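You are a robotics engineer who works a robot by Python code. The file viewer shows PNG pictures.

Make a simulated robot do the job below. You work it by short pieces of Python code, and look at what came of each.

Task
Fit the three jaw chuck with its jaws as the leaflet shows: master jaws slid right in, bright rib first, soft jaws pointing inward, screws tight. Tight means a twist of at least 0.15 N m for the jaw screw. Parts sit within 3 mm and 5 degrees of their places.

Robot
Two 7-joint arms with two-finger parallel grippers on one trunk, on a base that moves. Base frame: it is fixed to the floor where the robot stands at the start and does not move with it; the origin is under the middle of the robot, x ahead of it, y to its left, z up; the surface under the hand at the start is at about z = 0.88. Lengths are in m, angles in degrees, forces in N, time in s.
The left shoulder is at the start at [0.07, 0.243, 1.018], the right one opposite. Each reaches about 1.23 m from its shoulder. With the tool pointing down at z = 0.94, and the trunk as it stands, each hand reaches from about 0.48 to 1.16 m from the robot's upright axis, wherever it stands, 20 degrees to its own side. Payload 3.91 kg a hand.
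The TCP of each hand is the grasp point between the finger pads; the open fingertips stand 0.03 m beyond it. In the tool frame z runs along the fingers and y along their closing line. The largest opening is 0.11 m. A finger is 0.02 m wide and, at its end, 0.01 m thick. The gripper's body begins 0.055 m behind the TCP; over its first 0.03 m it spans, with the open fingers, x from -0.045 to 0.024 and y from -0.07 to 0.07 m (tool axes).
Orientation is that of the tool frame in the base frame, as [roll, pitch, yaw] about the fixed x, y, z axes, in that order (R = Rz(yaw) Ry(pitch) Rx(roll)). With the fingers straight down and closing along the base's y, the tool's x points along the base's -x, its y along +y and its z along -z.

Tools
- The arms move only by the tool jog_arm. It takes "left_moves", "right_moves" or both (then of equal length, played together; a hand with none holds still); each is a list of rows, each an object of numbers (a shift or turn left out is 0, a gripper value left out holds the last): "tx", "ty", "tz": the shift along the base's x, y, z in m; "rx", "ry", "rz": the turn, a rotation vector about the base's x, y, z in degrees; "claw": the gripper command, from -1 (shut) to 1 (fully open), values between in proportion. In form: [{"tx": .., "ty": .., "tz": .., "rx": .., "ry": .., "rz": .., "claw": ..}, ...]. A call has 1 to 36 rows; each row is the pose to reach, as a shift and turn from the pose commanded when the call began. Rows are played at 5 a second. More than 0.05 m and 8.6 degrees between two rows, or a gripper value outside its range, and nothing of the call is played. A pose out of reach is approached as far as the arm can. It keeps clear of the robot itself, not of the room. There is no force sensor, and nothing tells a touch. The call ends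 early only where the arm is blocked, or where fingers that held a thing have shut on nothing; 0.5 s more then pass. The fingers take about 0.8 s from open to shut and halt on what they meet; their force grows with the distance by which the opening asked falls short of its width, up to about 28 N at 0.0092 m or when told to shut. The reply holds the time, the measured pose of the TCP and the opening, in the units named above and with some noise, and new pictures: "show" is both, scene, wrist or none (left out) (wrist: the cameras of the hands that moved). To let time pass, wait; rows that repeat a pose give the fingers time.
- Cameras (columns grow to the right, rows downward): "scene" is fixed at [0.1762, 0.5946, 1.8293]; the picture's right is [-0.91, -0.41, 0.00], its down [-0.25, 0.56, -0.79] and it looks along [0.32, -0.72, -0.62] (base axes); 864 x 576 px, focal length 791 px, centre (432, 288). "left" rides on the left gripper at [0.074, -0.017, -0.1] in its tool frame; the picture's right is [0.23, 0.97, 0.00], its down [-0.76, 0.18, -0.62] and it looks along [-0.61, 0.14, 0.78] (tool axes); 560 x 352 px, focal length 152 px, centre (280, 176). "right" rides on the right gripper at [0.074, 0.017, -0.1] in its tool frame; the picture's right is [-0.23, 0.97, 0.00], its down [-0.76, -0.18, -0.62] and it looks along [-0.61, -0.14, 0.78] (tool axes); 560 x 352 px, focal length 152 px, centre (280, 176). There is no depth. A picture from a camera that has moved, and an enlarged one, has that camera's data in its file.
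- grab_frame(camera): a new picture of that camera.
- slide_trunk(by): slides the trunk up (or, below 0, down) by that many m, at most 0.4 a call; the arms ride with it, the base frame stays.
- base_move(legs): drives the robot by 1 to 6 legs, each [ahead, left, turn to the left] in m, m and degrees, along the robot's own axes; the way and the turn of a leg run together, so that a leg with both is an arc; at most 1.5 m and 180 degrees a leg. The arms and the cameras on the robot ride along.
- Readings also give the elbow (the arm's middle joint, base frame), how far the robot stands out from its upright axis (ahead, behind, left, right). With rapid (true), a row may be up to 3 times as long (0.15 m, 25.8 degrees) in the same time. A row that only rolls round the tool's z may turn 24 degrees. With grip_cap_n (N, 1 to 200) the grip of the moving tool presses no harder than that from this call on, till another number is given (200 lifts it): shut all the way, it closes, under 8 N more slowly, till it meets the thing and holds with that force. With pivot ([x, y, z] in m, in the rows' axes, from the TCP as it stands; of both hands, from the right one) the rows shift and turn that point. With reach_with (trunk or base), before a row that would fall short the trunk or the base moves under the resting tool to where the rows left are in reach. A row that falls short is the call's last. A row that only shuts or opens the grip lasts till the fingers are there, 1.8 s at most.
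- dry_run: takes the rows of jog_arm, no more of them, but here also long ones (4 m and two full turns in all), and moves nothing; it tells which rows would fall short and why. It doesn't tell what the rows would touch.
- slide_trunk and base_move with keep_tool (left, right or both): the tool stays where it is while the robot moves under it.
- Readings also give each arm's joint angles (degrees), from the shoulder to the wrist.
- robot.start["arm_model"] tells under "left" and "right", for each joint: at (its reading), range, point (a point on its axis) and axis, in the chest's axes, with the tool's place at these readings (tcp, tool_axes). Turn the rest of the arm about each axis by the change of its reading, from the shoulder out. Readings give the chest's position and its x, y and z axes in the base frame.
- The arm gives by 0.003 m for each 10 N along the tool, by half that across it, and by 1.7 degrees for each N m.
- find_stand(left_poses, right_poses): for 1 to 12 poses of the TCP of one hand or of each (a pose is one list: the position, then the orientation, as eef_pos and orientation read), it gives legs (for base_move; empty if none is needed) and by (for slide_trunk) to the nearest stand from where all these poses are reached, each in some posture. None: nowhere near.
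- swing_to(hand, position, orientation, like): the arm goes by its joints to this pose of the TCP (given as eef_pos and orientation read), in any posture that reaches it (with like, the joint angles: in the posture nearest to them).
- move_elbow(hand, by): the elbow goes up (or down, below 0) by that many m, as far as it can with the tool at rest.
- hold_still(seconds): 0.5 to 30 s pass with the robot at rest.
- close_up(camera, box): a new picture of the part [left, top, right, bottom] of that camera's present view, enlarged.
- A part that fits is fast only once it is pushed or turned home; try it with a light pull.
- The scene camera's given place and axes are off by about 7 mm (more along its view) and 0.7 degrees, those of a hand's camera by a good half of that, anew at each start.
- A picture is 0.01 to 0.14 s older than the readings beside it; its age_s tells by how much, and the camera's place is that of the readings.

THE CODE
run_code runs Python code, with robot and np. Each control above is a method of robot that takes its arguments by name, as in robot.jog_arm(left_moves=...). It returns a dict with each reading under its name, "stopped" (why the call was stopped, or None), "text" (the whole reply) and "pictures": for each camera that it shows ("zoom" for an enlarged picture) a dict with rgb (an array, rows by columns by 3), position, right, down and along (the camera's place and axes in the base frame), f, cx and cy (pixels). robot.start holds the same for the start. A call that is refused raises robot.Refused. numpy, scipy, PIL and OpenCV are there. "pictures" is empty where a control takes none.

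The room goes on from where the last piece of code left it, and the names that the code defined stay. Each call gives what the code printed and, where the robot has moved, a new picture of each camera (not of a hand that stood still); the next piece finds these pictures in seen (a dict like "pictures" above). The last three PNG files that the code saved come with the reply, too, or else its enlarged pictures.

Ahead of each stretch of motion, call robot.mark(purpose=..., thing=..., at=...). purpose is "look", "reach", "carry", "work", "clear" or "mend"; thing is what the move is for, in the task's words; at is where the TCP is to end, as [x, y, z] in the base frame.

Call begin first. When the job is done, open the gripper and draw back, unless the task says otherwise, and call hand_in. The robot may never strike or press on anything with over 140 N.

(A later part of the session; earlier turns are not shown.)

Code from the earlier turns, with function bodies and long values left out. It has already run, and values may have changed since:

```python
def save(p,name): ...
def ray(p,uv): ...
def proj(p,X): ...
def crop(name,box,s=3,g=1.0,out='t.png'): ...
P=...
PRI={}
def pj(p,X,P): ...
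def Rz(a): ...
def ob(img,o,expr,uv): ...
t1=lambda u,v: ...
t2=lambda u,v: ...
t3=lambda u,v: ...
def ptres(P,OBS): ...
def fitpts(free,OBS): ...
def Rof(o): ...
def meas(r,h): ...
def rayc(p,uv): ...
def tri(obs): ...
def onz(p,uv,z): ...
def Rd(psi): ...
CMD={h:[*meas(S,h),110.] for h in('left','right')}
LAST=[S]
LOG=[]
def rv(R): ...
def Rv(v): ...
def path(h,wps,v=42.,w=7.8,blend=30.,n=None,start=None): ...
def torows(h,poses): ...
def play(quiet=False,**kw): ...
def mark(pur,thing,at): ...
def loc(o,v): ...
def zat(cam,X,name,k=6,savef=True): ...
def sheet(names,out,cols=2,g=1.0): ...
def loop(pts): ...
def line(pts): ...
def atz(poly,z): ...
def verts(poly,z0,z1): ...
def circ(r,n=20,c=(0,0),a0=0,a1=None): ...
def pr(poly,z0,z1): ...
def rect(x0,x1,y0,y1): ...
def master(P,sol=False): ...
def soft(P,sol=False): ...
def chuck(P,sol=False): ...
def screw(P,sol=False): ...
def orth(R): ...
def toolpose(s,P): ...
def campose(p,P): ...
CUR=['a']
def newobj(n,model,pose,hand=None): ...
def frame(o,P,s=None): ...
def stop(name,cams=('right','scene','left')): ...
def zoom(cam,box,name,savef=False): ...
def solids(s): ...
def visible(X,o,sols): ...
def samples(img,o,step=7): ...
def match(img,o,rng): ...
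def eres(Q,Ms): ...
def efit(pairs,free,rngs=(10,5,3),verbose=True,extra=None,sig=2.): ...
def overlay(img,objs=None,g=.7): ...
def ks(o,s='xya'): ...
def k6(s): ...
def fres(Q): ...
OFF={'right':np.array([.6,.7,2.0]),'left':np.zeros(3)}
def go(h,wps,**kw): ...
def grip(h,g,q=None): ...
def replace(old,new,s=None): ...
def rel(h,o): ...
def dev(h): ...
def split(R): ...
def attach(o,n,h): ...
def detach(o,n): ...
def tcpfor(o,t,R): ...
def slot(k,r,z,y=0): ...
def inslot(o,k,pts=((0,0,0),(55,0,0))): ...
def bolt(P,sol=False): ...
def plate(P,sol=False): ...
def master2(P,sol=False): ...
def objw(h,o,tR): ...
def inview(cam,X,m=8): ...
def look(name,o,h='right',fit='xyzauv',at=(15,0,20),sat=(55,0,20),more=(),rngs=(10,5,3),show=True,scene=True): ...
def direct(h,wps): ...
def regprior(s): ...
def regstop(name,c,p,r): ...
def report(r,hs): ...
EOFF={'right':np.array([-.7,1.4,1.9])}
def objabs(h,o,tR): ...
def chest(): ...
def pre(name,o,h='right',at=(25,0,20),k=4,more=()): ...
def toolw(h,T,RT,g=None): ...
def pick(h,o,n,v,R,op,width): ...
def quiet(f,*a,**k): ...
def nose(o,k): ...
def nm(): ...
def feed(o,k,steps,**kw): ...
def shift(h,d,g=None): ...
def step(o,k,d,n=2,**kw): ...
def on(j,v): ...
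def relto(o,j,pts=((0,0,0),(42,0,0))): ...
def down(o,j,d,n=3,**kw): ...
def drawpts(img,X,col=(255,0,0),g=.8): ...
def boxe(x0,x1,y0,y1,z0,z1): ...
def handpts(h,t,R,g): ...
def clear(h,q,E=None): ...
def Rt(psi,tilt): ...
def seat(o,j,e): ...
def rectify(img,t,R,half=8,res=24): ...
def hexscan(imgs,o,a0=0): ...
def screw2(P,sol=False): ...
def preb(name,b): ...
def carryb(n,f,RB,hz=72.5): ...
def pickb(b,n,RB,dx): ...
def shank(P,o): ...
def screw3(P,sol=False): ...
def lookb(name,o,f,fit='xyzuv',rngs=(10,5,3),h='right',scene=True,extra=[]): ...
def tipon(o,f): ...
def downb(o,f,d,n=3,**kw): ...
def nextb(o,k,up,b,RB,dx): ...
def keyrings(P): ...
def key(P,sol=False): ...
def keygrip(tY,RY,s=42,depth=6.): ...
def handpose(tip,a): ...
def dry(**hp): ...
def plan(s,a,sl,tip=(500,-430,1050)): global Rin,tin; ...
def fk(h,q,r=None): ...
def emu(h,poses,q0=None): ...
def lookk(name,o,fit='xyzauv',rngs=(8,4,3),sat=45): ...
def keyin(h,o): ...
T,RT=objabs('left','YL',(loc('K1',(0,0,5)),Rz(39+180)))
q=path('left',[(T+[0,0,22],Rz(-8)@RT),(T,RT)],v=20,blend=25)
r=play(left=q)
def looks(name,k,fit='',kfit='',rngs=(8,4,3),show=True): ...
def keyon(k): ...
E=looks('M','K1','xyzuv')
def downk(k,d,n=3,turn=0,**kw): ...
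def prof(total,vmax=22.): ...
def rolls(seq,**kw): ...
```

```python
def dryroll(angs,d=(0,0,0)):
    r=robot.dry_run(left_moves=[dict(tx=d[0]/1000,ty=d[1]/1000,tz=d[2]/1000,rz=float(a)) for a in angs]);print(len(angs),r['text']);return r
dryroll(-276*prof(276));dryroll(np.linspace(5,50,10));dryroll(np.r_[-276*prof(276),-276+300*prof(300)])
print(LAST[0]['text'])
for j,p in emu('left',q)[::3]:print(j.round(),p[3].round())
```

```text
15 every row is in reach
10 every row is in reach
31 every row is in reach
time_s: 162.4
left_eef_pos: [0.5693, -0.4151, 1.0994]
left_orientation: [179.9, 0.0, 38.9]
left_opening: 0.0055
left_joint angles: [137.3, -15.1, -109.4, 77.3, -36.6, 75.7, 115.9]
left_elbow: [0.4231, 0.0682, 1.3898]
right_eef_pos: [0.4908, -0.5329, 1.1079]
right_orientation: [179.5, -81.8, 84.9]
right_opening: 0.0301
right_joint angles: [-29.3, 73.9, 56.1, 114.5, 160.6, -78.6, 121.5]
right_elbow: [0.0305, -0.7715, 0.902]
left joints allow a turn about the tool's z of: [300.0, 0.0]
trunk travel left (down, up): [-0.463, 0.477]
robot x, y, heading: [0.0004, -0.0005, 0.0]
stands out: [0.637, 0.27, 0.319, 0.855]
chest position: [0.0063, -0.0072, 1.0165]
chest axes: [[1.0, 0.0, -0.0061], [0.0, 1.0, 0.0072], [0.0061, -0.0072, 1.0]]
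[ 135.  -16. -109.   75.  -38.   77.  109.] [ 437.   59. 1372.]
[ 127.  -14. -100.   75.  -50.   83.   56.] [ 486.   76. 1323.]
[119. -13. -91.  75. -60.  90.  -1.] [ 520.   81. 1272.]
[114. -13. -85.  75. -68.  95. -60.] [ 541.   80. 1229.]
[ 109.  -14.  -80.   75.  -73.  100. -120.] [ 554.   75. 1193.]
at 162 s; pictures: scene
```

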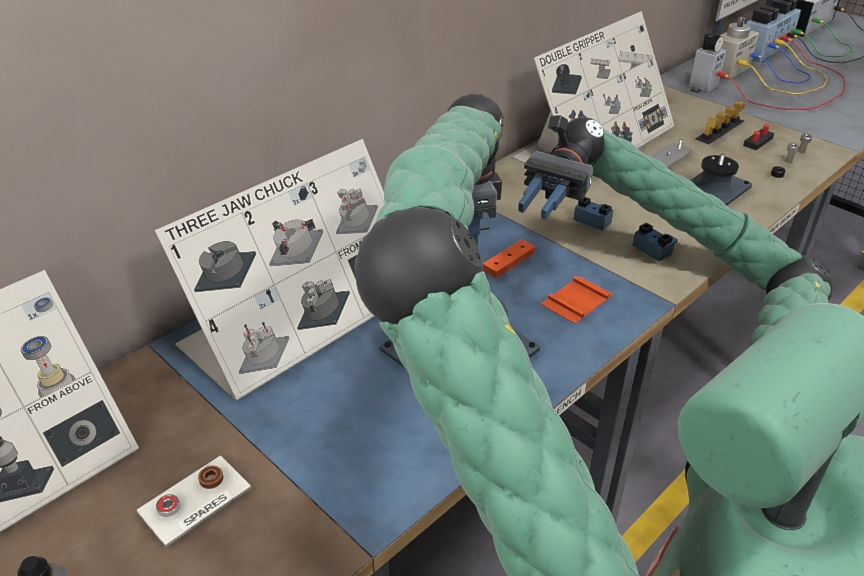

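```python
print(clear('left',q).min())
r=rolls([((0,0,0),-276*f) for f in prof(276,16)]);print(r['text'])
E=looks('N','K1',kfit='xyz',rngs=(10,6,4,3));keyon('K1');rel('left','K1');NE=list(E)
```

```text
176.0
left t 166.6 pos [ 568.4 -416.1 1097.8] dev [ 0.7 -1.   0.4] rerr [-0.05  0.08 -0.  ] open 5.5 chest [  1. -67.  70.] [   6.    -6.6 1018.6] J [-72.3, 99.0, -143.4] 
time_s: 166.6
left_eef_pos: [0.5684, -0.4161, 1.0978]
left_orientation: [-179.9, 0.0, 123.0]
left_opening: 0.0055
left_joint angles: [110.0, -13.0, -79.7, 77.4, -72.3, 99.0, -143.4]
left_elbow: [0.5531, 0.0857, 1.2015]
right_eef_pos: [0.4909, -0.5328, 1.1079]
right_orientation: [179.5, -81.8, 84.9]
right_opening: 0.0301
right_joint angles: [-29.4, 73.8, 56.2, 114.6, 160.5, -78.7, 121.5]
right_elbow: [0.0268, -0.767, 0.9033]
left joints allow a turn about the tool's z of: [30.0, -250.0]
trunk travel left (down, up): [-0.463, 0.477]
robot x, y, heading: [0.0004, -0.0005, 0.0]
stands out: [0.658, 0.27, 0.318, 0.854]
chest position: [0.006, -0.0066, 1.0186]
chest axes: [[1.0, 0.0001, -0.0067], [0.0, 1.0, 0.007], [0.0067, -0.007, 1.0]]
Nleft_0=-0.30±0.12, Nleft_1=-0.78±0.13, Nleft_2=0.57±0.14, Nleft_3=0.02±0.07, Nleft_4=0.08±0.06, Nleft_5=0.12±0.06, Nright_0=-0.40±0.21, Nright_1=0.50±0.26, Nright_2=1.11±0.26, Nright_3=0.09±0.06, Nright_4=-0.02±0.06, Nright_5=0.09±0.06, K1x=568.00±0.11, K1y=-415.63±0.10, K1z=1011.26±0.19
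[('N_l', 'YL', 56, 0.13), ('N_l', 'c', 63, 0.27), ('N_l', 'F1', 146, 0.44), ('N_l', 'F2', 9, 0.38), ('N_l', 'K1', 45, 0.35), ('N_r', 'YL', 68, 0.38), ('N_r', 'c', 95, 0.37), ('N_r', 'C0', 6, 0.88), ('N_r', 'F1', 85, 0.48), ('N_r', 'F2', 82, 0.35), ('N_r', 'F3', 75, 0.32), ('N_r', 'K1', 46, 0.24), ('N_lc', 'YL', 21, 0.1), ('N_lc', 'c', 99, 0.18), ('N_lc', 'C0', 16, 0.75), ('N_lc', 'F1', 92, 0.18), ('N_lc', 'F2', 119, 0.24), ('N_lc', 'F3', 64, 0.51), ('N_lc', 'K1', 45, 0.25), ('N_rc', 'YL', 81, 0.25), ('N_rc', 'c', 60, 0.19), ('N_rc', 'C0', 4, 0.82), ('N_rc', 'F1', 55, 0.26), ('N_rc', 'F2', 46, 0.2), ('N_rc', 'F3', 57, 0.22), ('N_rc', 'K1', 46, 0.2)]
tip- K1 [-0.07 -0.04 -4.99] hex diff 24.1 lean [0.38 0.09] head h 13.38
tcp in K1 [ 0.15 -0.33 87.  ] off [-2.02  0.53  1.23] roff [-0.01  0.13  0.16] read-est [ 0.07 -0.3  -0.46]
at 167 s; pictures: scene, left, t.png
```

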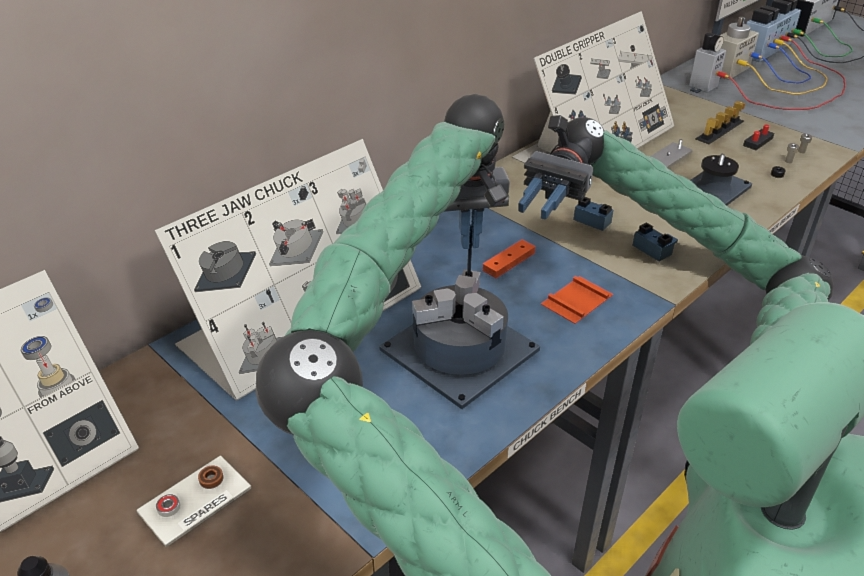

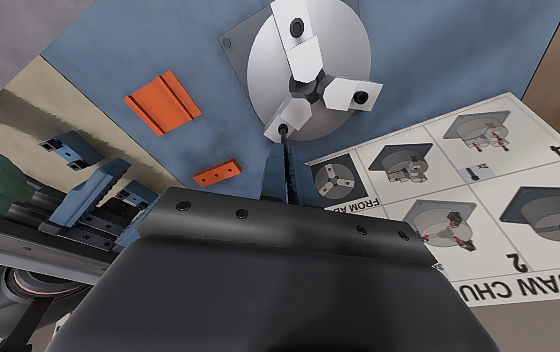

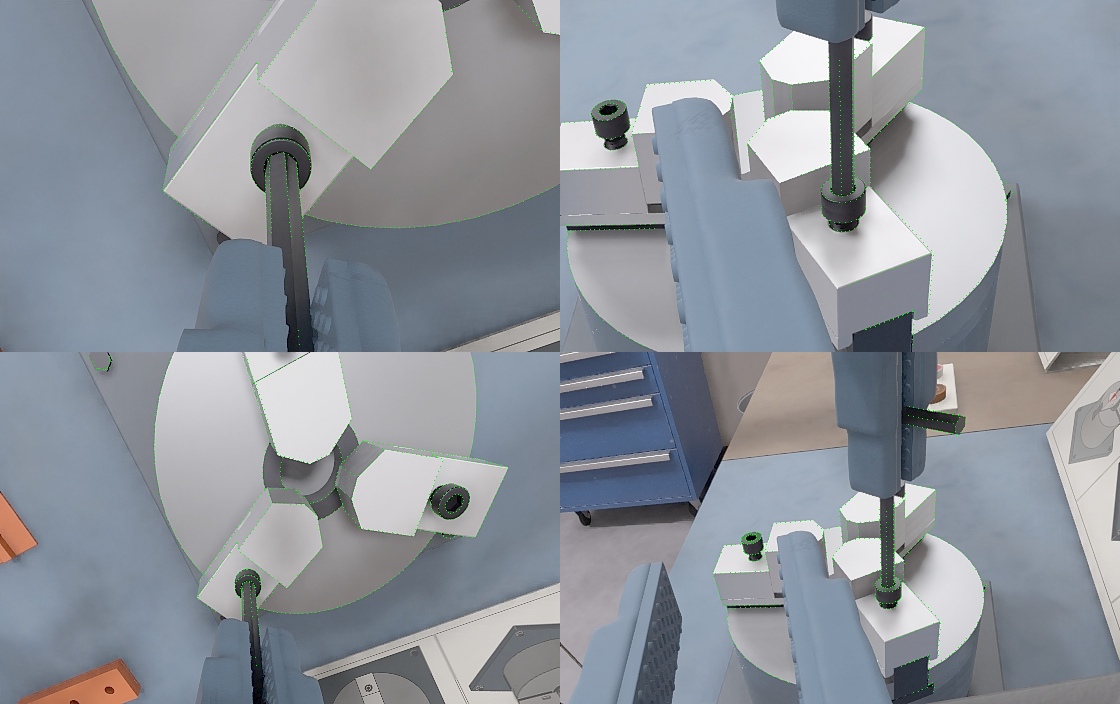

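```python
def back(lift,ang=300,lash=2.5,dxy=(0,0),end=0.):
    seq=[((0,0,lift*.3),lash),((0,0,lift*.9),lash),((0,0,lift),lash)]+[((dxy[0]*f,dxy[1]*f,lift-end*f),lash+ang*f) for f in prof(ang,22)]
    return seq
TURNED={'K1':276}
r=rolls(back(11.5))
P['K1a']=(123+2.5)%60
E=looks('O','K1',fit='xyzuv',kfit='xyz');keyon('K1');rel('left','K1');keyin('left','YL')
sheet([rectify(n,loc('K1',(0,0,0)),np.eye(3)) for n in('O_r','O_l')],'t2.png',2,.4)
```

```text
left t 170.8 pos [ 568.9 -415.6 1108.9] dev [ 1.2 -0.5 -0. ] rerr [-0.09  0.04 -0.  ] open 5.5 chest [  0. -61.  73.] [   5.7   -7.6 1017.4] J [-36.0, 76.5, 142.0] 
Oleft_0=0.55±0.13, Oleft_1=-0.65±0.15, Oleft_2=0.81±0.19, Oleft_3=0.03±0.07, Oleft_4=0.18±0.06, Oleft_5=0.06±0.06, Oright_0=-0.77±0.22, Oright_1=0.87±0.25, Oright_2=0.78±0.31, Oright_3=0.08±0.06, Oright_4=-0.07±0.06, Oright_5=0.03±0.06, YLx=0.26±0.20, YLy=0.01±0.08, YLz=92.11±0.29, YLu=-0.18±0.14, YLv=0.23±0.30, K1x=568.06±0.10, K1y=-415.64±0.11, K1z=1011.18±0.16
[('O_l', 'YL', 67, 0.09), ('O_l', 'c', 63, 0.18), ('O_l', 'C0', 28, 0.84), ('O_l', 'F1', 135, 0.48), ('O_l', 'K1', 46, 0.39), ('O_r', 'YL', 90, 0.44), ('O_r', 'c', 96, 0.38), ('O_r', 'C0', 5, 0.9), ('O_r', 'F1', 86, 0.38), ('O_r', 'F2', 93, 0.27), ('O_r', 'F3', 74, 0.24), ('O_r', 'K1', 52, 0.2), ('O_lc', 'YL', 30, 0.11), ('O_lc', 'c', 98, 0.15), ('O_lc', 'C0', 28, 0.51), ('O_lc', 'F1', 96, 0.25), ('O_lc', 'F2', 50, 0.36), ('O_lc', 'F3', 121, 0.35), ('O_lc', 'K1', 45, 0.23), ('O_rc', 'YL', 79, 0.37), ('O_rc', 'c', 60, 0.23), ('O_rc', 'C0', 5, 0.77), ('O_rc', 'F1', 54, 0.28), ('O_rc', 'F2', 52, 0.16), ('O_rc', 'F3', 57, 0.21), ('O_rc', 'K1', 53, 0.35)]
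tip- K1 [-0.04 -0.18  5.97] hex diff -0.0 lean [ 0.3  -0.21] head h 13.3
tcp in K1 [ 0.19 -0.3  98.09] off [-2.07  0.4   0.74] roff [-0.08  0.23 -0.  ] read-est [ 0.63  0.32 -0.37]
key in left tip [ 0.26  0.01 92.11] top [-0.11  0.3   0.11] x [-1.    -0.     0.004]
at 171 s; pictures: scene, left, t.png, t2.png
```

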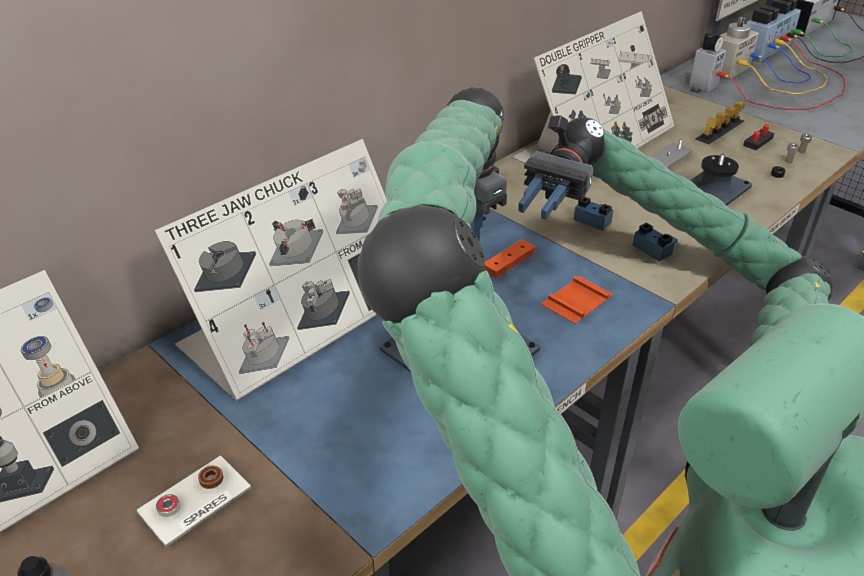

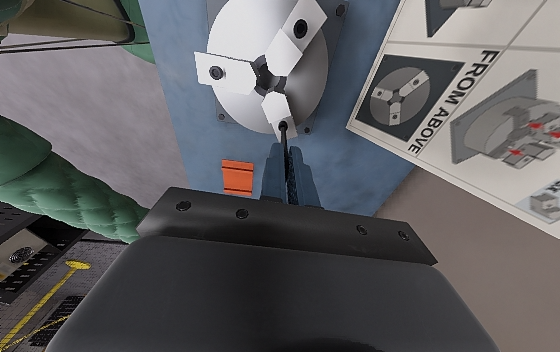

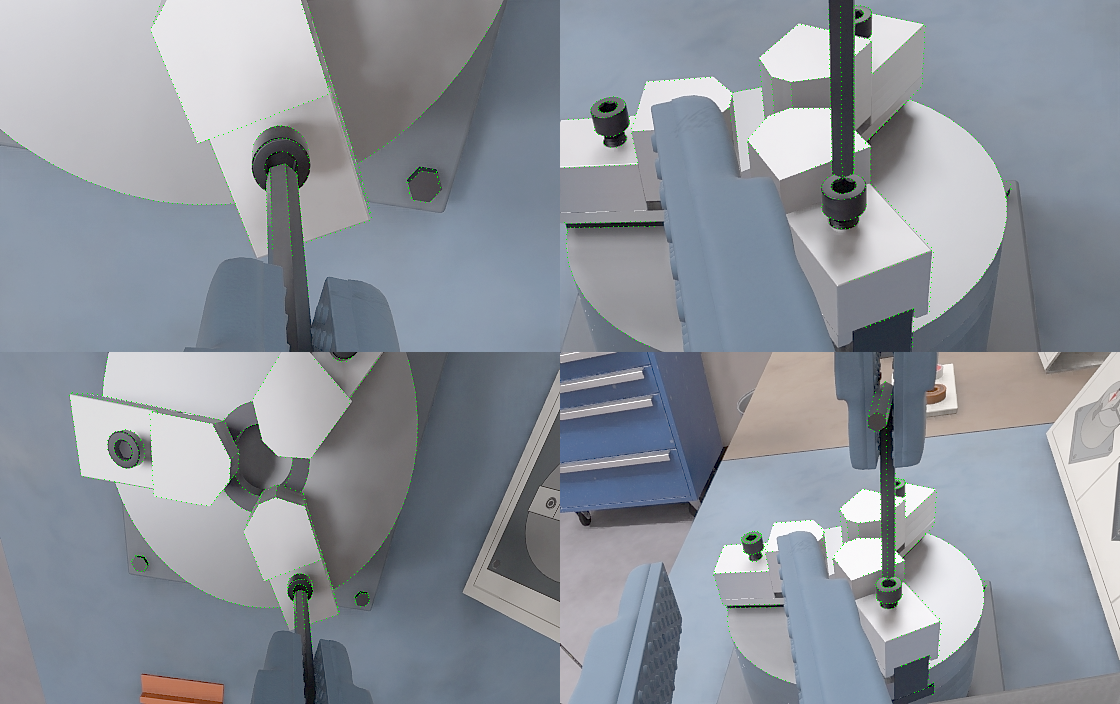

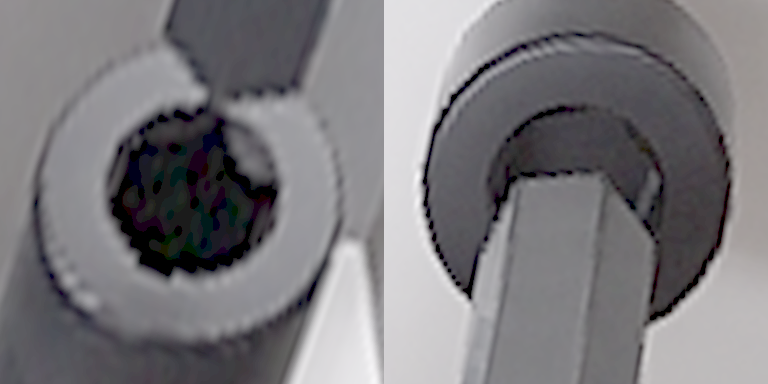

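```python
def stroke(k,ang,dz,vmax=20):
    seq=[((0,0,dz),-3)]+[((0,0,dz),-3-(ang-3)*f) for f in prof(ang-3,vmax)]
    rolls(seq);TURNED[k]=TURNED.get(k,0)+ang-2.5;P[k+'z']-=1.25*(ang-2.5)/360;zp=P[k+'z']
    quiet(looks,nm(),k,kfit='xyz');P[k+'a']=(split(frame('YL',P)[1])[0]+2.5)%60;e=keyon(k);print('  turned',TURNED[k],'z vs predicted',round(P[k+'z']-zp,2));return e
e,m=downk('K1',(0,.1,-10.2));assert e[2]<-3
e=stroke('K1',302.5,-2.2)
```

```text
left t 171.7 pos [ 568.6 -414.8 1099.8] dev [0.9 0.2 1.1] rerr [-0.13 -0.05 -0.1 ] open 5.5 chest [  1. -63.  73.] [   5.9   -7.6 1017.5] J [-36.4, 75.6, 142.2] 
tip- K1 [-0.16  0.02 -3.75] hex diff -0.1 lean [ 0.3  -0.19] head h 13.3
  miss [-0.12  0.1   0.47]
left t 175.6 pos [ 569.3 -414.  1095.8] dev [ 1.6  1.  -0.7] rerr [-0.05  0.08  0.1 ] open 5.5 chest [  0. -67.  72.] [   6.8   -8.  1017.9] J [-71.4, 98.0, -143.6] 
tip- K1 [-0.01  0.02 -4.95] hex diff -2.5 lean [0.44 0.07] head h 12.29
  turned 576.0 z vs predicted 0.03
at 176 s; pictures: scene, left, t.png
```

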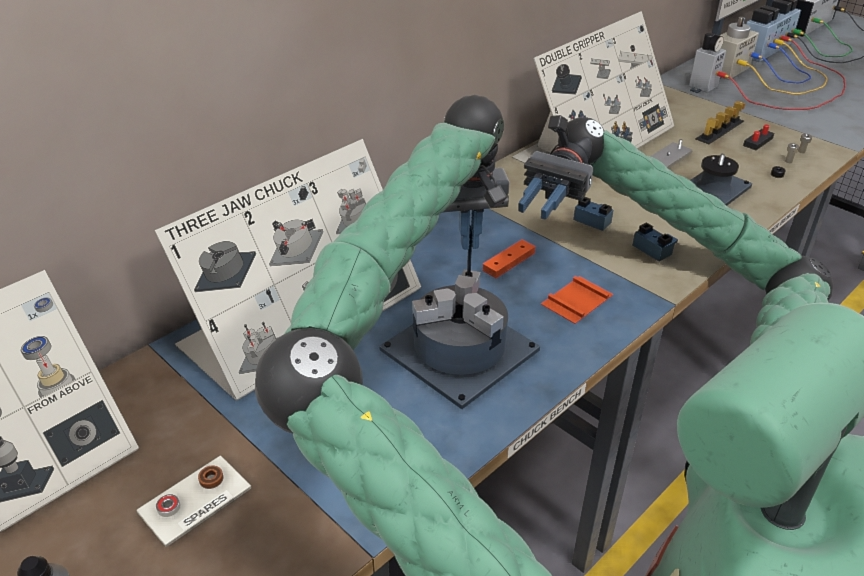

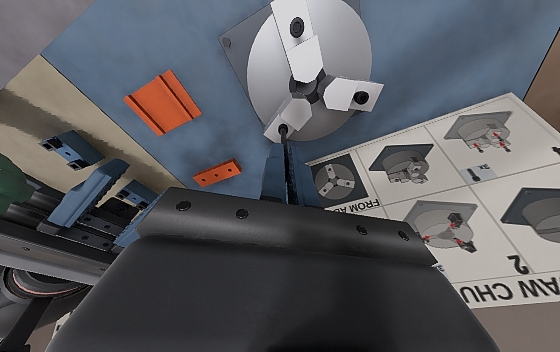

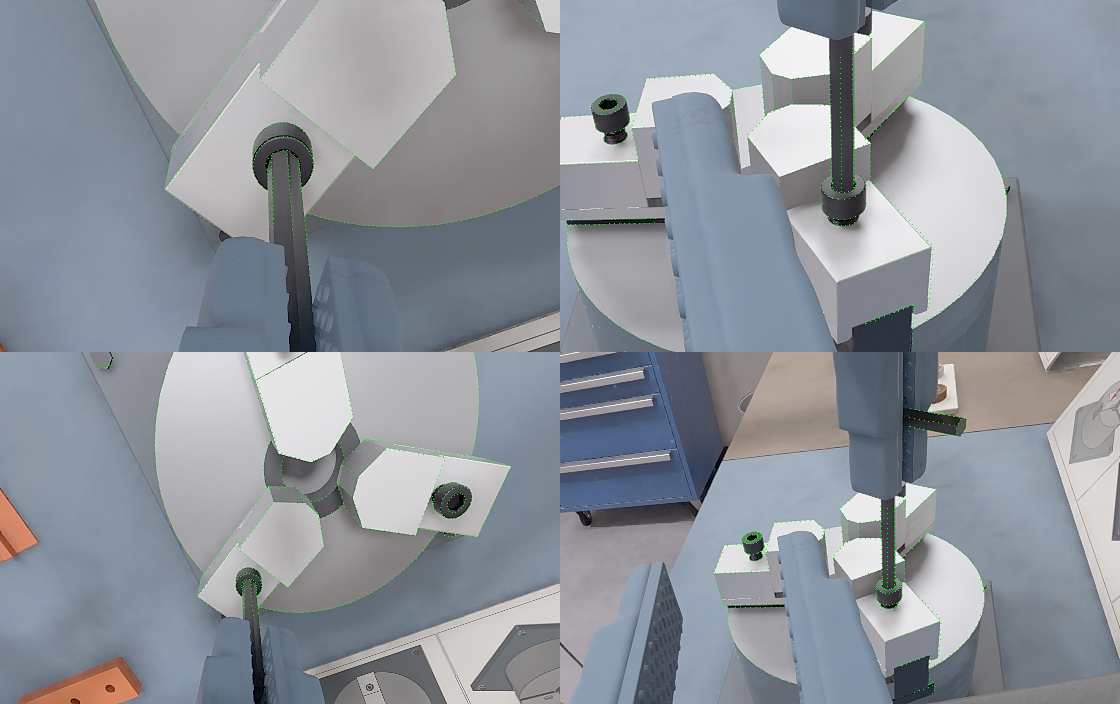

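```python
def reseat(k,ang=300,lash=2.5,lift=9.5,left=.8):
    seq=back(lift,ang,lash);a=seq[-1][1];seq+=[((0,0,lift-(lift-left)*f),a) for f in(.25,.7,1)]
    rolls(seq);quiet(looks,nm(),k);return keyon(k)
for i in range(3):
    e=reseat('K1');assert e[2]<-2.8
    e=stroke('K1',302.5,-1.87,22);assert e[2]<-3.8
```

```text
left t 180.5 pos [ 568.6 -415.1 1100.8] dev [ 0.9 -0.1  3.5] rerr [ 0.04  0.09 -0.1 ] open 5.5 chest [  1. -54.  65.] [   4.4   -6.3 1018.3] J [-37.9, 76.7, 143.1] 
tip- K1 [ 0.19  0.98 -0.04] hex diff -0.2 lean [ 0.23 -0.36] head h 12.29
Traceback (most recent call last):
  File "code83", line 5, in <module>
    e=reseat('K1');assert e[2]<-2.8
                          ^^^^^^^^^
AssertionError
at 180 s; pictures: scene, left, t.png
```

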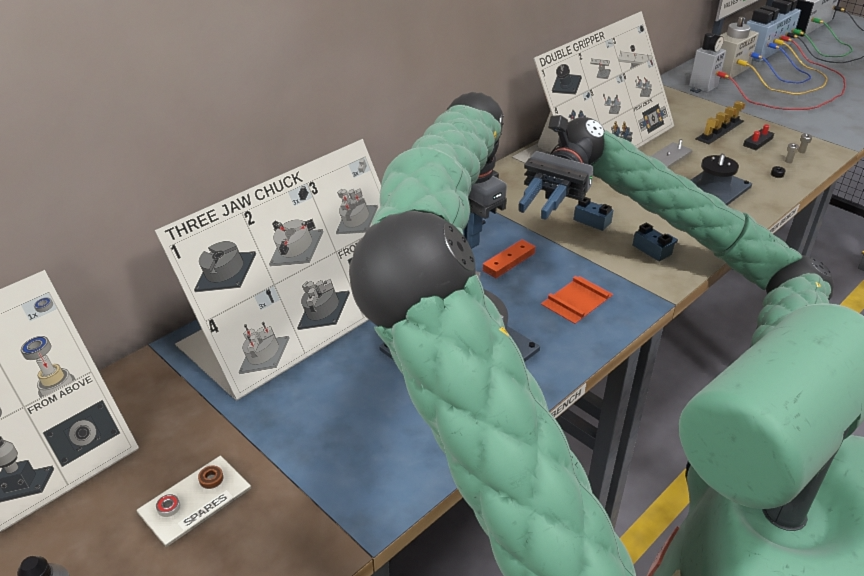

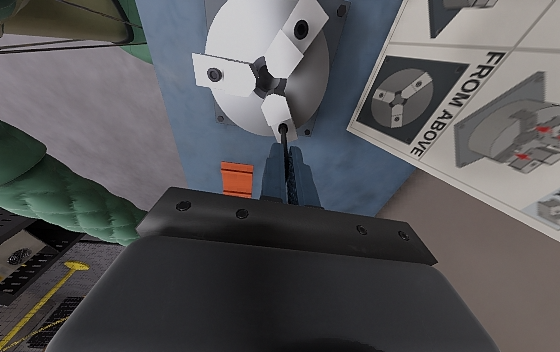

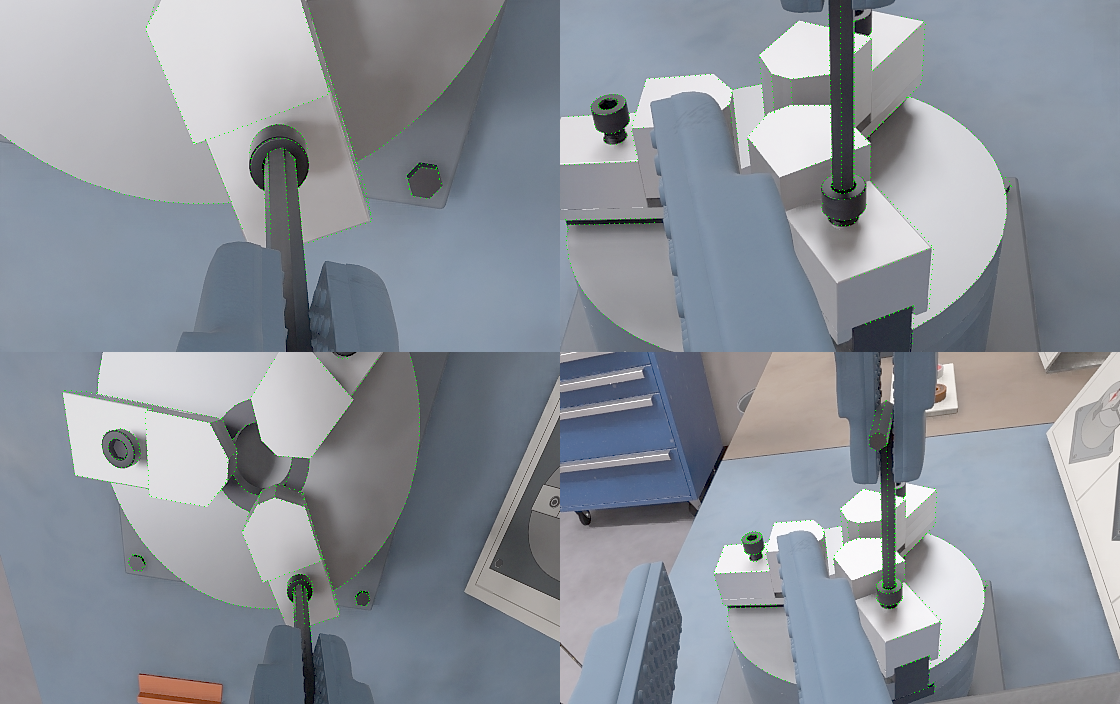

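```python
def insert(k,e):
    for tr in range(3):
        if np.hypot(*e[:2])>.9 and e[2]>2:
            e,m=downk(k,(-.8*e[0],-.8*e[1],1.3-e[2]),n=2)
        g=.75 if np.hypot(*e[:2])>.25 else 0
        e,m=downk(k,(-g*e[0],-g*e[1],-4.3-e[2]))
        if e[2]<-2.8:return e
        print('BLOCKED');mark('mend','jaw screw',loc(k,(0,0,88)))
        e,m=downk(k,(0,0,6.),n=2);mark('work','jaw screw',loc(k,(0,0,88)))
    raise RuntimeError('no insertion')
mark('mend','jaw screw',loc('K1',(0,0,88)))
e,m=downk('K1',(0,0,5.8),n=2)
mark('work','jaw screw',loc('K1',(0,0,88)))
e=insert('K1',e)
e=stroke('K1',302.5,-2.,22);assert e[2]<-3.8
def reseat(k,ang=300,lash=2.5,lift=9.):
    rolls(back(lift,ang,lash));quiet(looks,nm(),k);return insert(k,keyon(k))
e=reseat('K1');e=stroke('K1',302.5,-2.,22)
```

```text
left t 181.3 pos [ 568.3 -415.8 1103.6] dev [ 0.6 -0.8  0.5] rerr [-0.05  0.13 -0.1 ] open 5.5 chest [  0. -61.  71.] [   6.2   -7.4 1017.6] J [-37.8, 76.8, 143.1] 
tip- K1 [0.19 0.47 1.42] hex diff -0.2 lean [ 0.29 -0.33] head h 12.29
  miss [-0.   -0.51 -4.34]
left t 182.1 pos [ 568.9 -415.8 1098.1] dev [ 1.3 -0.4  0.7] rerr [-0.01  0.22 -0.1 ] open 5.5 chest [  1. -61.  72.] [   6.2   -7.5 1017.7] J [-37.9, 76.4, 143.1] 
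tip- K1 [-0.02 -0.1  -4.5 ] hex diff -0.2 lean [ 0.36 -0.38] head h 12.29
  miss [-0.06 -0.21 -0.2 ]
left t 186.0 pos [ 567.5 -415.5 1096. ] dev [-0.1 -0.1  0.6] rerr [-0.   0.  -0.1] open 5.5 chest [  1. -68.  69.] [   8.1   -7.9 1017. ] J [-71.6, 98.3, -143.8] 
tip- K1 [-0.08 -0.06 -4.96] hex diff -2.5 lean [ 0.29 -0.09] head h 11.22
  turned 876.0 z vs predicted -0.02
left t 190.2 pos [ 568.2 -416.2 1105.5] dev [ 0.6 -0.8  1.1] rerr [ 0.22  0.23 -0.1 ] open 5.5 chest [  0. -58.  73.] [   6.8   -7.8 1019. ] J [-35.1, 75.8, 141.4] 
tip- K1 [-0.09 -0.33  3.72] hex diff -0.1 lean [ 0.31 -0.52] head h 11.22
left t 191.1 pos [ 567.2 -415.6 1097. ] dev [-0.5 -0.5  0.6] rerr [ 0.08  0.18 -0.3 ] open 5.5 chest [  0. -60.  73.] [   6.9   -7.9 1019. ] J [-35.4, 75.0, 141.5] 
tip- K1 [-0.12  0.19 -4.3 ] hex diff -0.2 lean [ 0.34 -0.35] head h 11.22
  miss [-0.1   0.27 -0.  ]
left t 195.0 pos [ 568.6 -415.5 1095.5] dev [ 0.9 -0.4  1.1] rerr [-0.22 -0.03 -0.  ] open 5.5 chest [  1. -65.  73.] [   6.8   -7.8 1018. ] J [-74.2, 100.1, -143.0] 
tip- K1 [ 0.    0.08 -4.82] hex diff -2.5 lean [0.31 0.14] head h 10.19
  turned 1176.0 z vs predicted 0.01
at 195 s; pictures: scene, left, t.png
```

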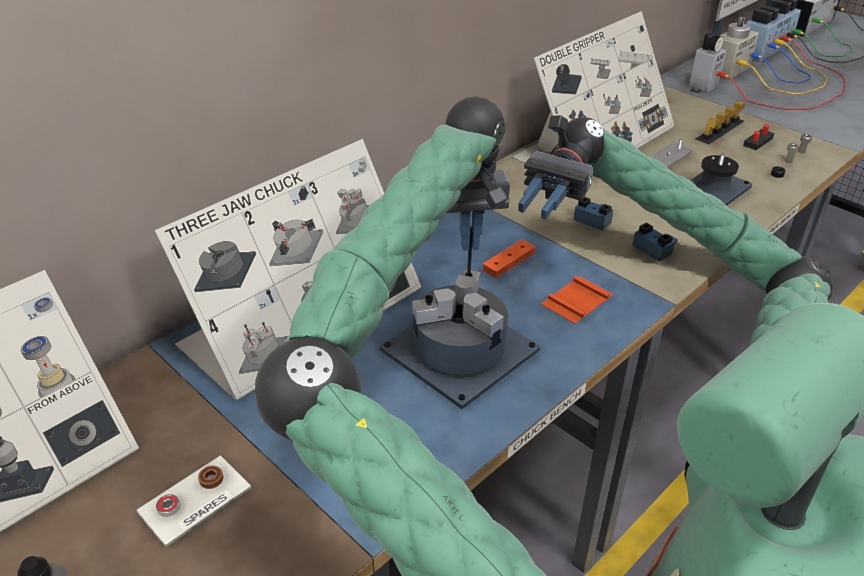

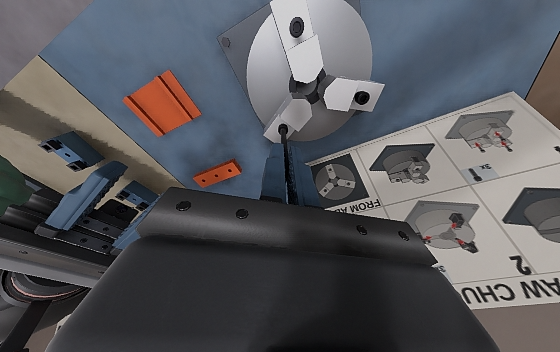

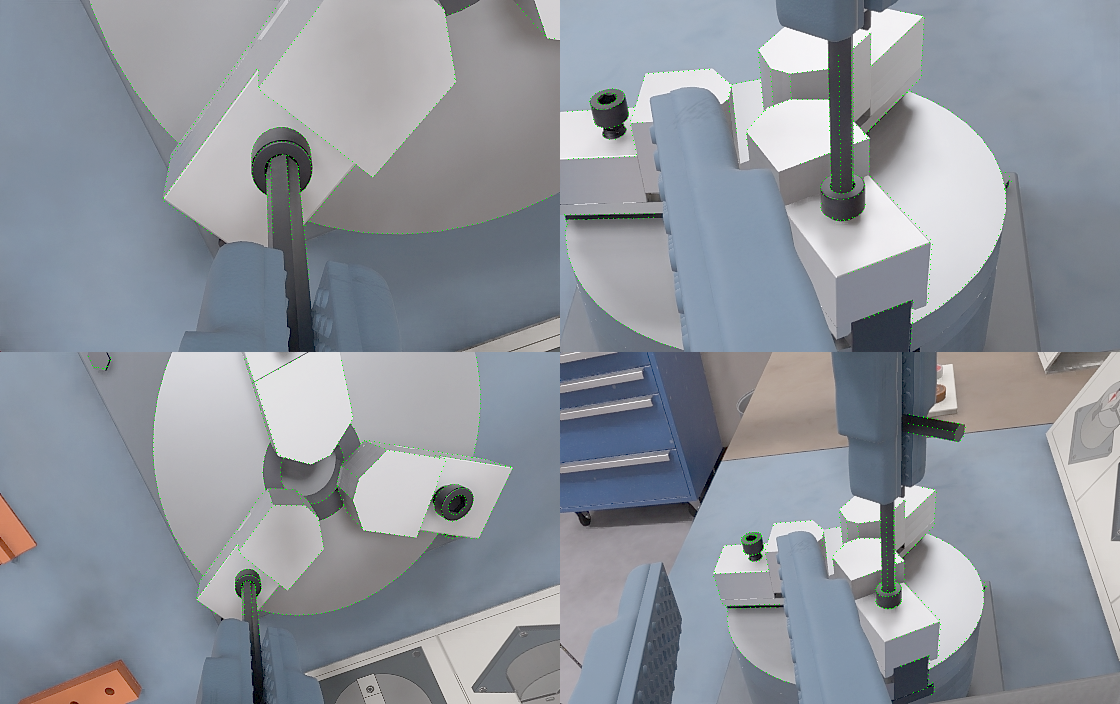

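```python
e=reseat('K1');e=stroke('K1',302.5,-2.,22);assert e[2]<-3.8
e=reseat('K1');e=stroke('K1',202.5,-2.4,20)
s=CUR[0];crop(s+'_r',(220,130,340,240),5,.6,'t2.png')
```

```text
left t 199.3 pos [ 569.4 -414.8 1103. ] dev [ 1.7  0.3 -0.4] rerr [ 0.12  0.27 -0.  ] open 5.5 chest [  1. -64.  71.] [   5.4   -7.7 1018.8] J [-36.6, 76.2, 142.4] 
tip- K1 [0.54 0.71 2.88] hex diff -0.0 lean [ 0.43 -0.38] head h 10.19
left t 200.1 pos [ 567.3 -416.3 1097.6] dev [ 0.  -0.6  1.4] rerr [ 0.17  0.14 -0.1 ] open 5.5 chest [  1. -62.  71.] [   5.2   -7.7 1018.8] J [-36.9, 75.6, 142.5] 
tip- K1 [-0.17  0.01 -3.09] hex diff -0.1 lean [ 0.24 -0.44] head h 10.19
  miss [-0.3  -0.17  1.21]
left t 203.8 pos [ 568.7 -415.8 1094.2] dev [ 1.4 -0.1 -0. ] rerr [-0.17 -0.11 -0.  ] open 5.5 chest [  0. -70.  73.] [   7.6   -6.1 1018.3] J [-72.0, 98.0, -143.5] 
tip- K1 [-0.14 -0.08 -4.68] hex diff -2.5 lean [0.1  0.11] head h 9.23
  turned 1476.0 z vs predicted 0.09
left t 207.9 pos [ 566.8 -415.7 1103.4] dev [-0.5 -0.   0.2] rerr [-0.05  0.13 -0.  ] open 5.5 chest [  1. -57.  75.] [   6.3   -6.6 1018.1] J [-34.3, 75.1, 141.0] 
tip- K1 [-0.97 -0.09  4.79] hex diff -0.1 lean [ 0.29 -0.17] head h 9.23
left t 208.4 pos [ 569.  -415.5 1099.3] dev [ 1.   0.1 -0.4] rerr [-0.01  0.22 -0.  ] open 5.5 chest [  0. -61.  73.] [   6.7   -6.4 1018.1] J [-34.4, 75.0, 140.9] 
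tip- K1 [0.67 0.04 1.19] hex diff -0.1 lean [ 0.4  -0.22] head h 9.23
  miss [ 0.86  0.06 -0.11]
left t 209.3 pos [ 568.1 -416.1 1094.5] dev [ 0.6 -0.5  0.3] rerr [-0.14  0.17 -0.  ] open 5.5 chest [  0. -62.  72.] [   6.8   -6.4 1018.1] J [-34.5, 74.3, 141.1] 
tip- K1 [-0.15  0.1  -4.76] hex diff -0.1 lean [ 0.35 -0.14] head h 9.23
  miss [-0.32  0.09 -0.46]
left t 212.4 pos [ 567.7 -415.6 1093.3] dev [0.2 0.  1.5] rerr [ 0.14 -0.01 -0.1 ] open 5.5 chest [  1. -65.  69.] [   6.5   -6.4 1016.3] J [-68.5, 95.5, -44.8] 
tip- K1 [ 0.01 -0.06 -4.89] hex diff -2.5 lean [0.2  0.12] head h 8.54
  turned 1676.0 z vs predicted 0.0
at 212 s; pictures: scene, left, t.png, t2.png
```

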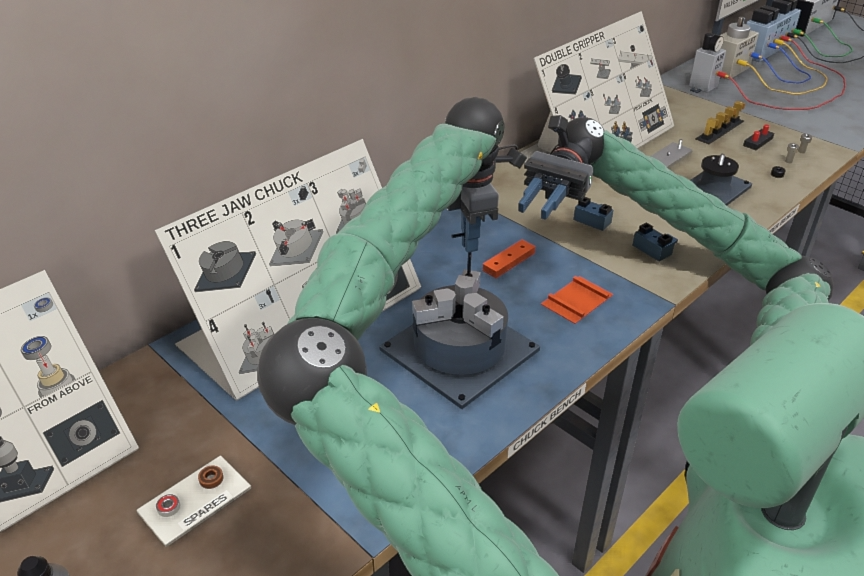

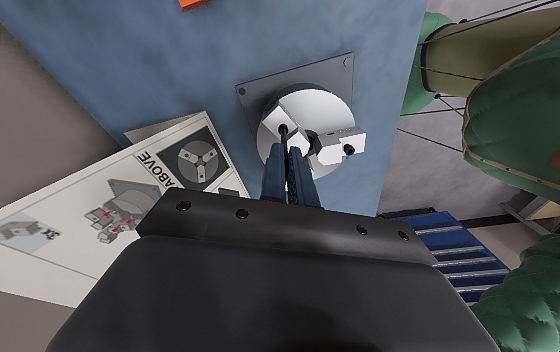

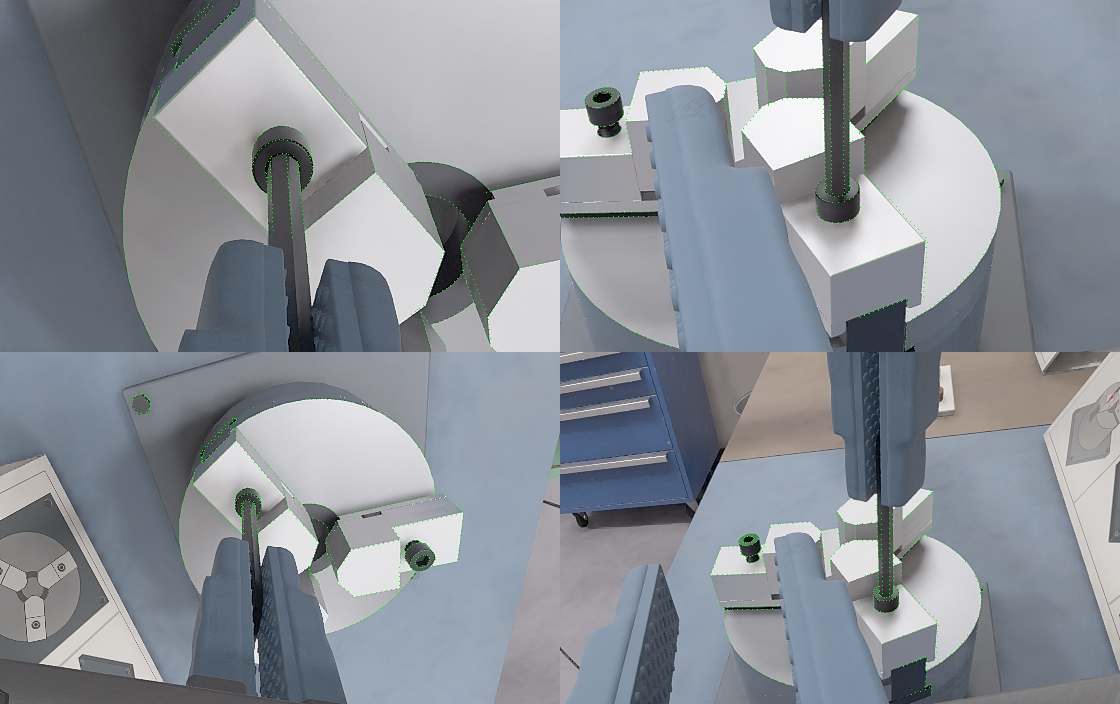

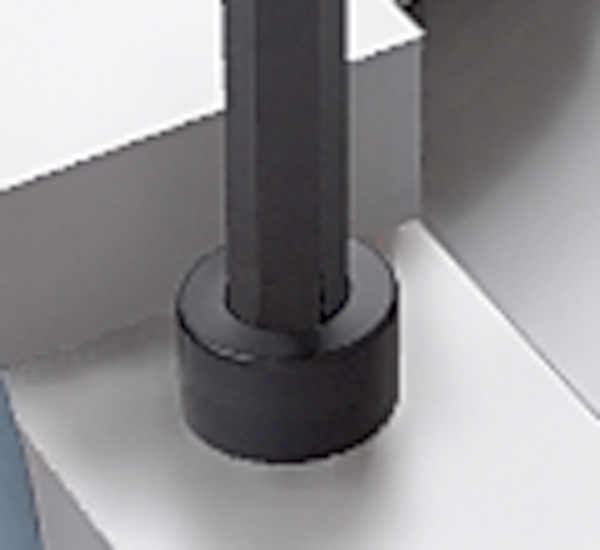

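```python
def yawerr():return rv(meas(LAST[0],'left')[1]@CMD['left'][1].T)[2]
def creep(k,st=16,jmin=-150,n=20):
    for i in range(n):
        if LAST[0]['left_joint angles'][6]<jmin:return False
        r=rolls([((0,0,0),-st/2),((0,0,0),-st)]);TURNED[k]+=st;P[k+'z']-=1.25*st/360
        if r['left_opening']>.0057 or yawerr()>.35:return True
    return False
print(creep('K1'),TURNED)
quiet(looks,nm(),'K1',kfit='xyz');P['K1a']=(split(frame('YL',P)[1])[0]+2.5)%60;e=keyon('K1')
```

```text
left t 213.3 pos [ 567.7 -415.6 1093.3] dev [0.2 0.  1.5] rerr [ 0.04  0.13 -0.2 ] open 5.5 chest [  0. -66.  67.] [   6.6   -6.3 1016.2] J [-69.6, 96.4, -60.5] 
left t 214.0 pos [ 567.6 -415.4 1093.2] dev [0.1 0.2 1.4] rerr [ 0.02 -0.1  -0.1 ] open 5.5 chest [  1. -68.  70.] [   6.9   -6.6 1016.2] J [-71.1, 97.6, -75.8] 
left t 214.9 pos [ 567.4 -415.5 1093.2] dev [-0.1  0.1  1.4] rerr [ 0.09 -0.11  0.  ] open 5.5 chest [  1. -65.  70.] [   6.6   -6.5 1016.2] J [-72.6, 98.8, -91.4] 
left t 215.7 pos [ 567.7 -415.4 1093.1] dev [0.2 0.2 1.3] rerr [-0.   0.  -0.1] open 5.5 chest [  0. -63.  70.] [   6.3   -6.5 1015.9] J [-70.8, 97.3, -108.0] 
left t 216.5 pos [ 567.2 -415.5 1093. ] dev [-0.3  0.1  1.2] rerr [-0.12 -0.16 -0.  ] open 5.5 chest [  1. -65.  68.] [   6.5   -6.3 1016. ] J [-72.4, 98.4, -123.2] 
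left t 217.2 pos [ 567.4 -415.9 1093. ] dev [-0.1 -0.3  1.2] rerr [ 0.2 -0.1 -0.1] open 5.5 chest [  0. -67.  72.] [   6.7   -6.7 1015.9] J [-73.7, 99.9, -139.1] 
left t 217.9 pos [ 567.6 -415.6 1092.9] dev [0.1 0.  1.1] rerr [ 0.04 -0.09 -0.1 ] open 5.5 chest [  0. -65.  70.] [   6.5   -6.6 1016.4] J [-74.3, 100.4, -155.0] 
False {'K1': 1788.0}
tip- K1 [-0.11  0.   -5.01] hex diff -2.5 lean [ 0.29 -0.22] head h 8.11
at 218 s; pictures: scene, left, t.png
```

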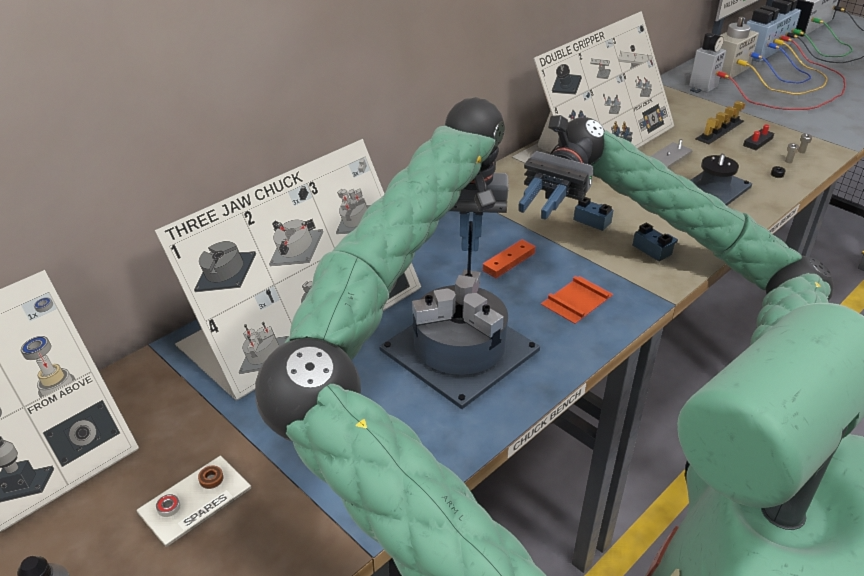

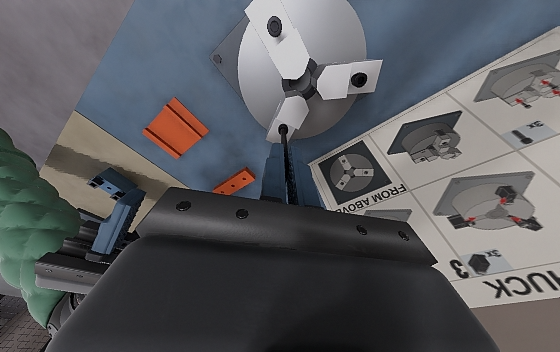

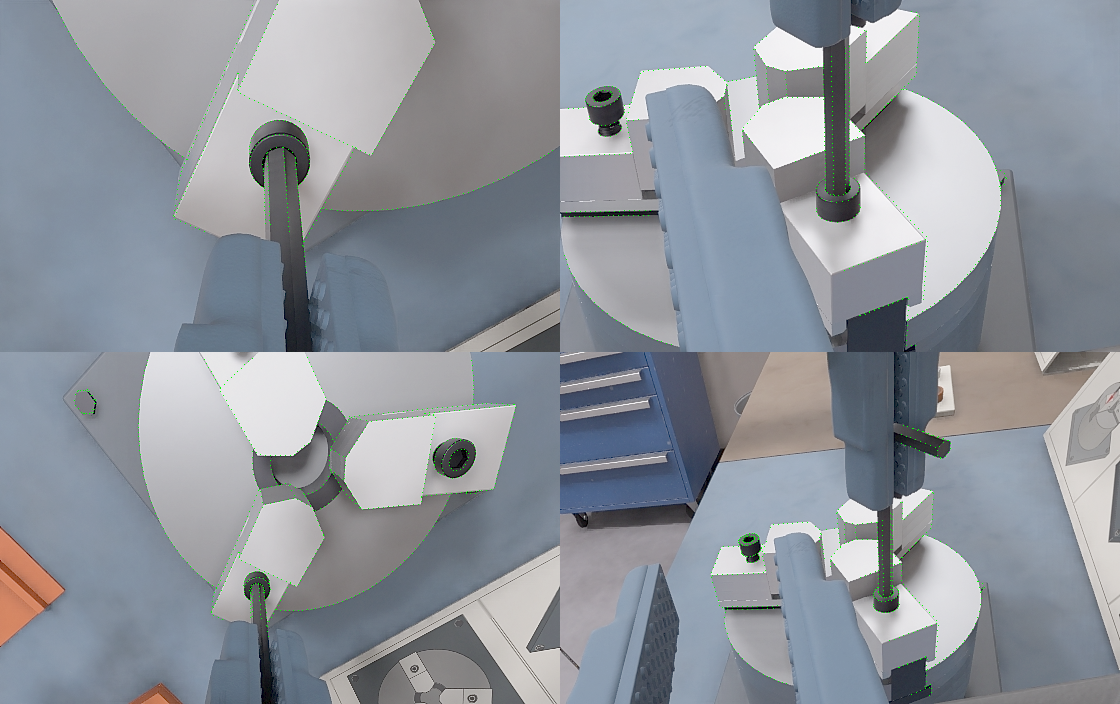

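```python
e=reseat('K1',300,lift=9.5)
rolls([((0,0,-1.3),-3),((0,0,-1.3),-12)]);TURNED['K1']+=9.5
print(creep('K1',14,n=12),TURNED)
quiet(looks,nm(),'K1',kfit='xyz');e=keyon('K1')
```

```text
left t 222.1 pos [ 568.3 -414.2 1101.8] dev [0.8 1.4 0.5] rerr [ 0.06  0.08 -0.  ] open 5.5 chest [  0. -62.  72.] [   5.9   -7.2 1017.6] J [-36.1, 75.7, 130.1] 
tip- K1 [-0.1   0.29  3.66] hex diff -0.1 lean [ 0.15 -0.33] head h 8.11
left t 222.9 pos [ 568.3 -415.9 1093.5] dev [ 0.7 -0.1  0.1] rerr [ 0.2  0.1 -0.1] open 5.5 chest [  1. -62.  71.] [   5.9   -7.  1017.6] J [-36.3, 75.3, 130.1] 
tip- K1 [ 0.07 -0.07 -4.45] hex diff -0.2 lean [ 0.2  -0.49] head h 8.11
  miss [ 0.09 -0.14 -0.15]
left t 223.8 pos [ 567.6 -415.7 1092. ] dev [-0.   0.1 -0.1] rerr [-0.22 -0.06  0.  ] open 5.5 chest [  0. -62.  69.] [   5.9   -6.8 1017.7] J [-39.2, 76.0, 120.1] 
left t 224.6 pos [ 567.8 -416.2 1092. ] dev [ 0.2 -0.4 -0.1] rerr [0.09 0.05 0.4 ] open 5.5 chest [  1. -63.  67.] [   6.2   -7.8 1019.4] J [-42.2, 77.9, 108.2] 
True {'K1': 1811.5}
tip- K1 [ 0.14 -0.18 -4.97] hex diff -25.6 lean [-0.   -0.32] head h 8.08
at 225 s; pictures: scene, left, t.png
```

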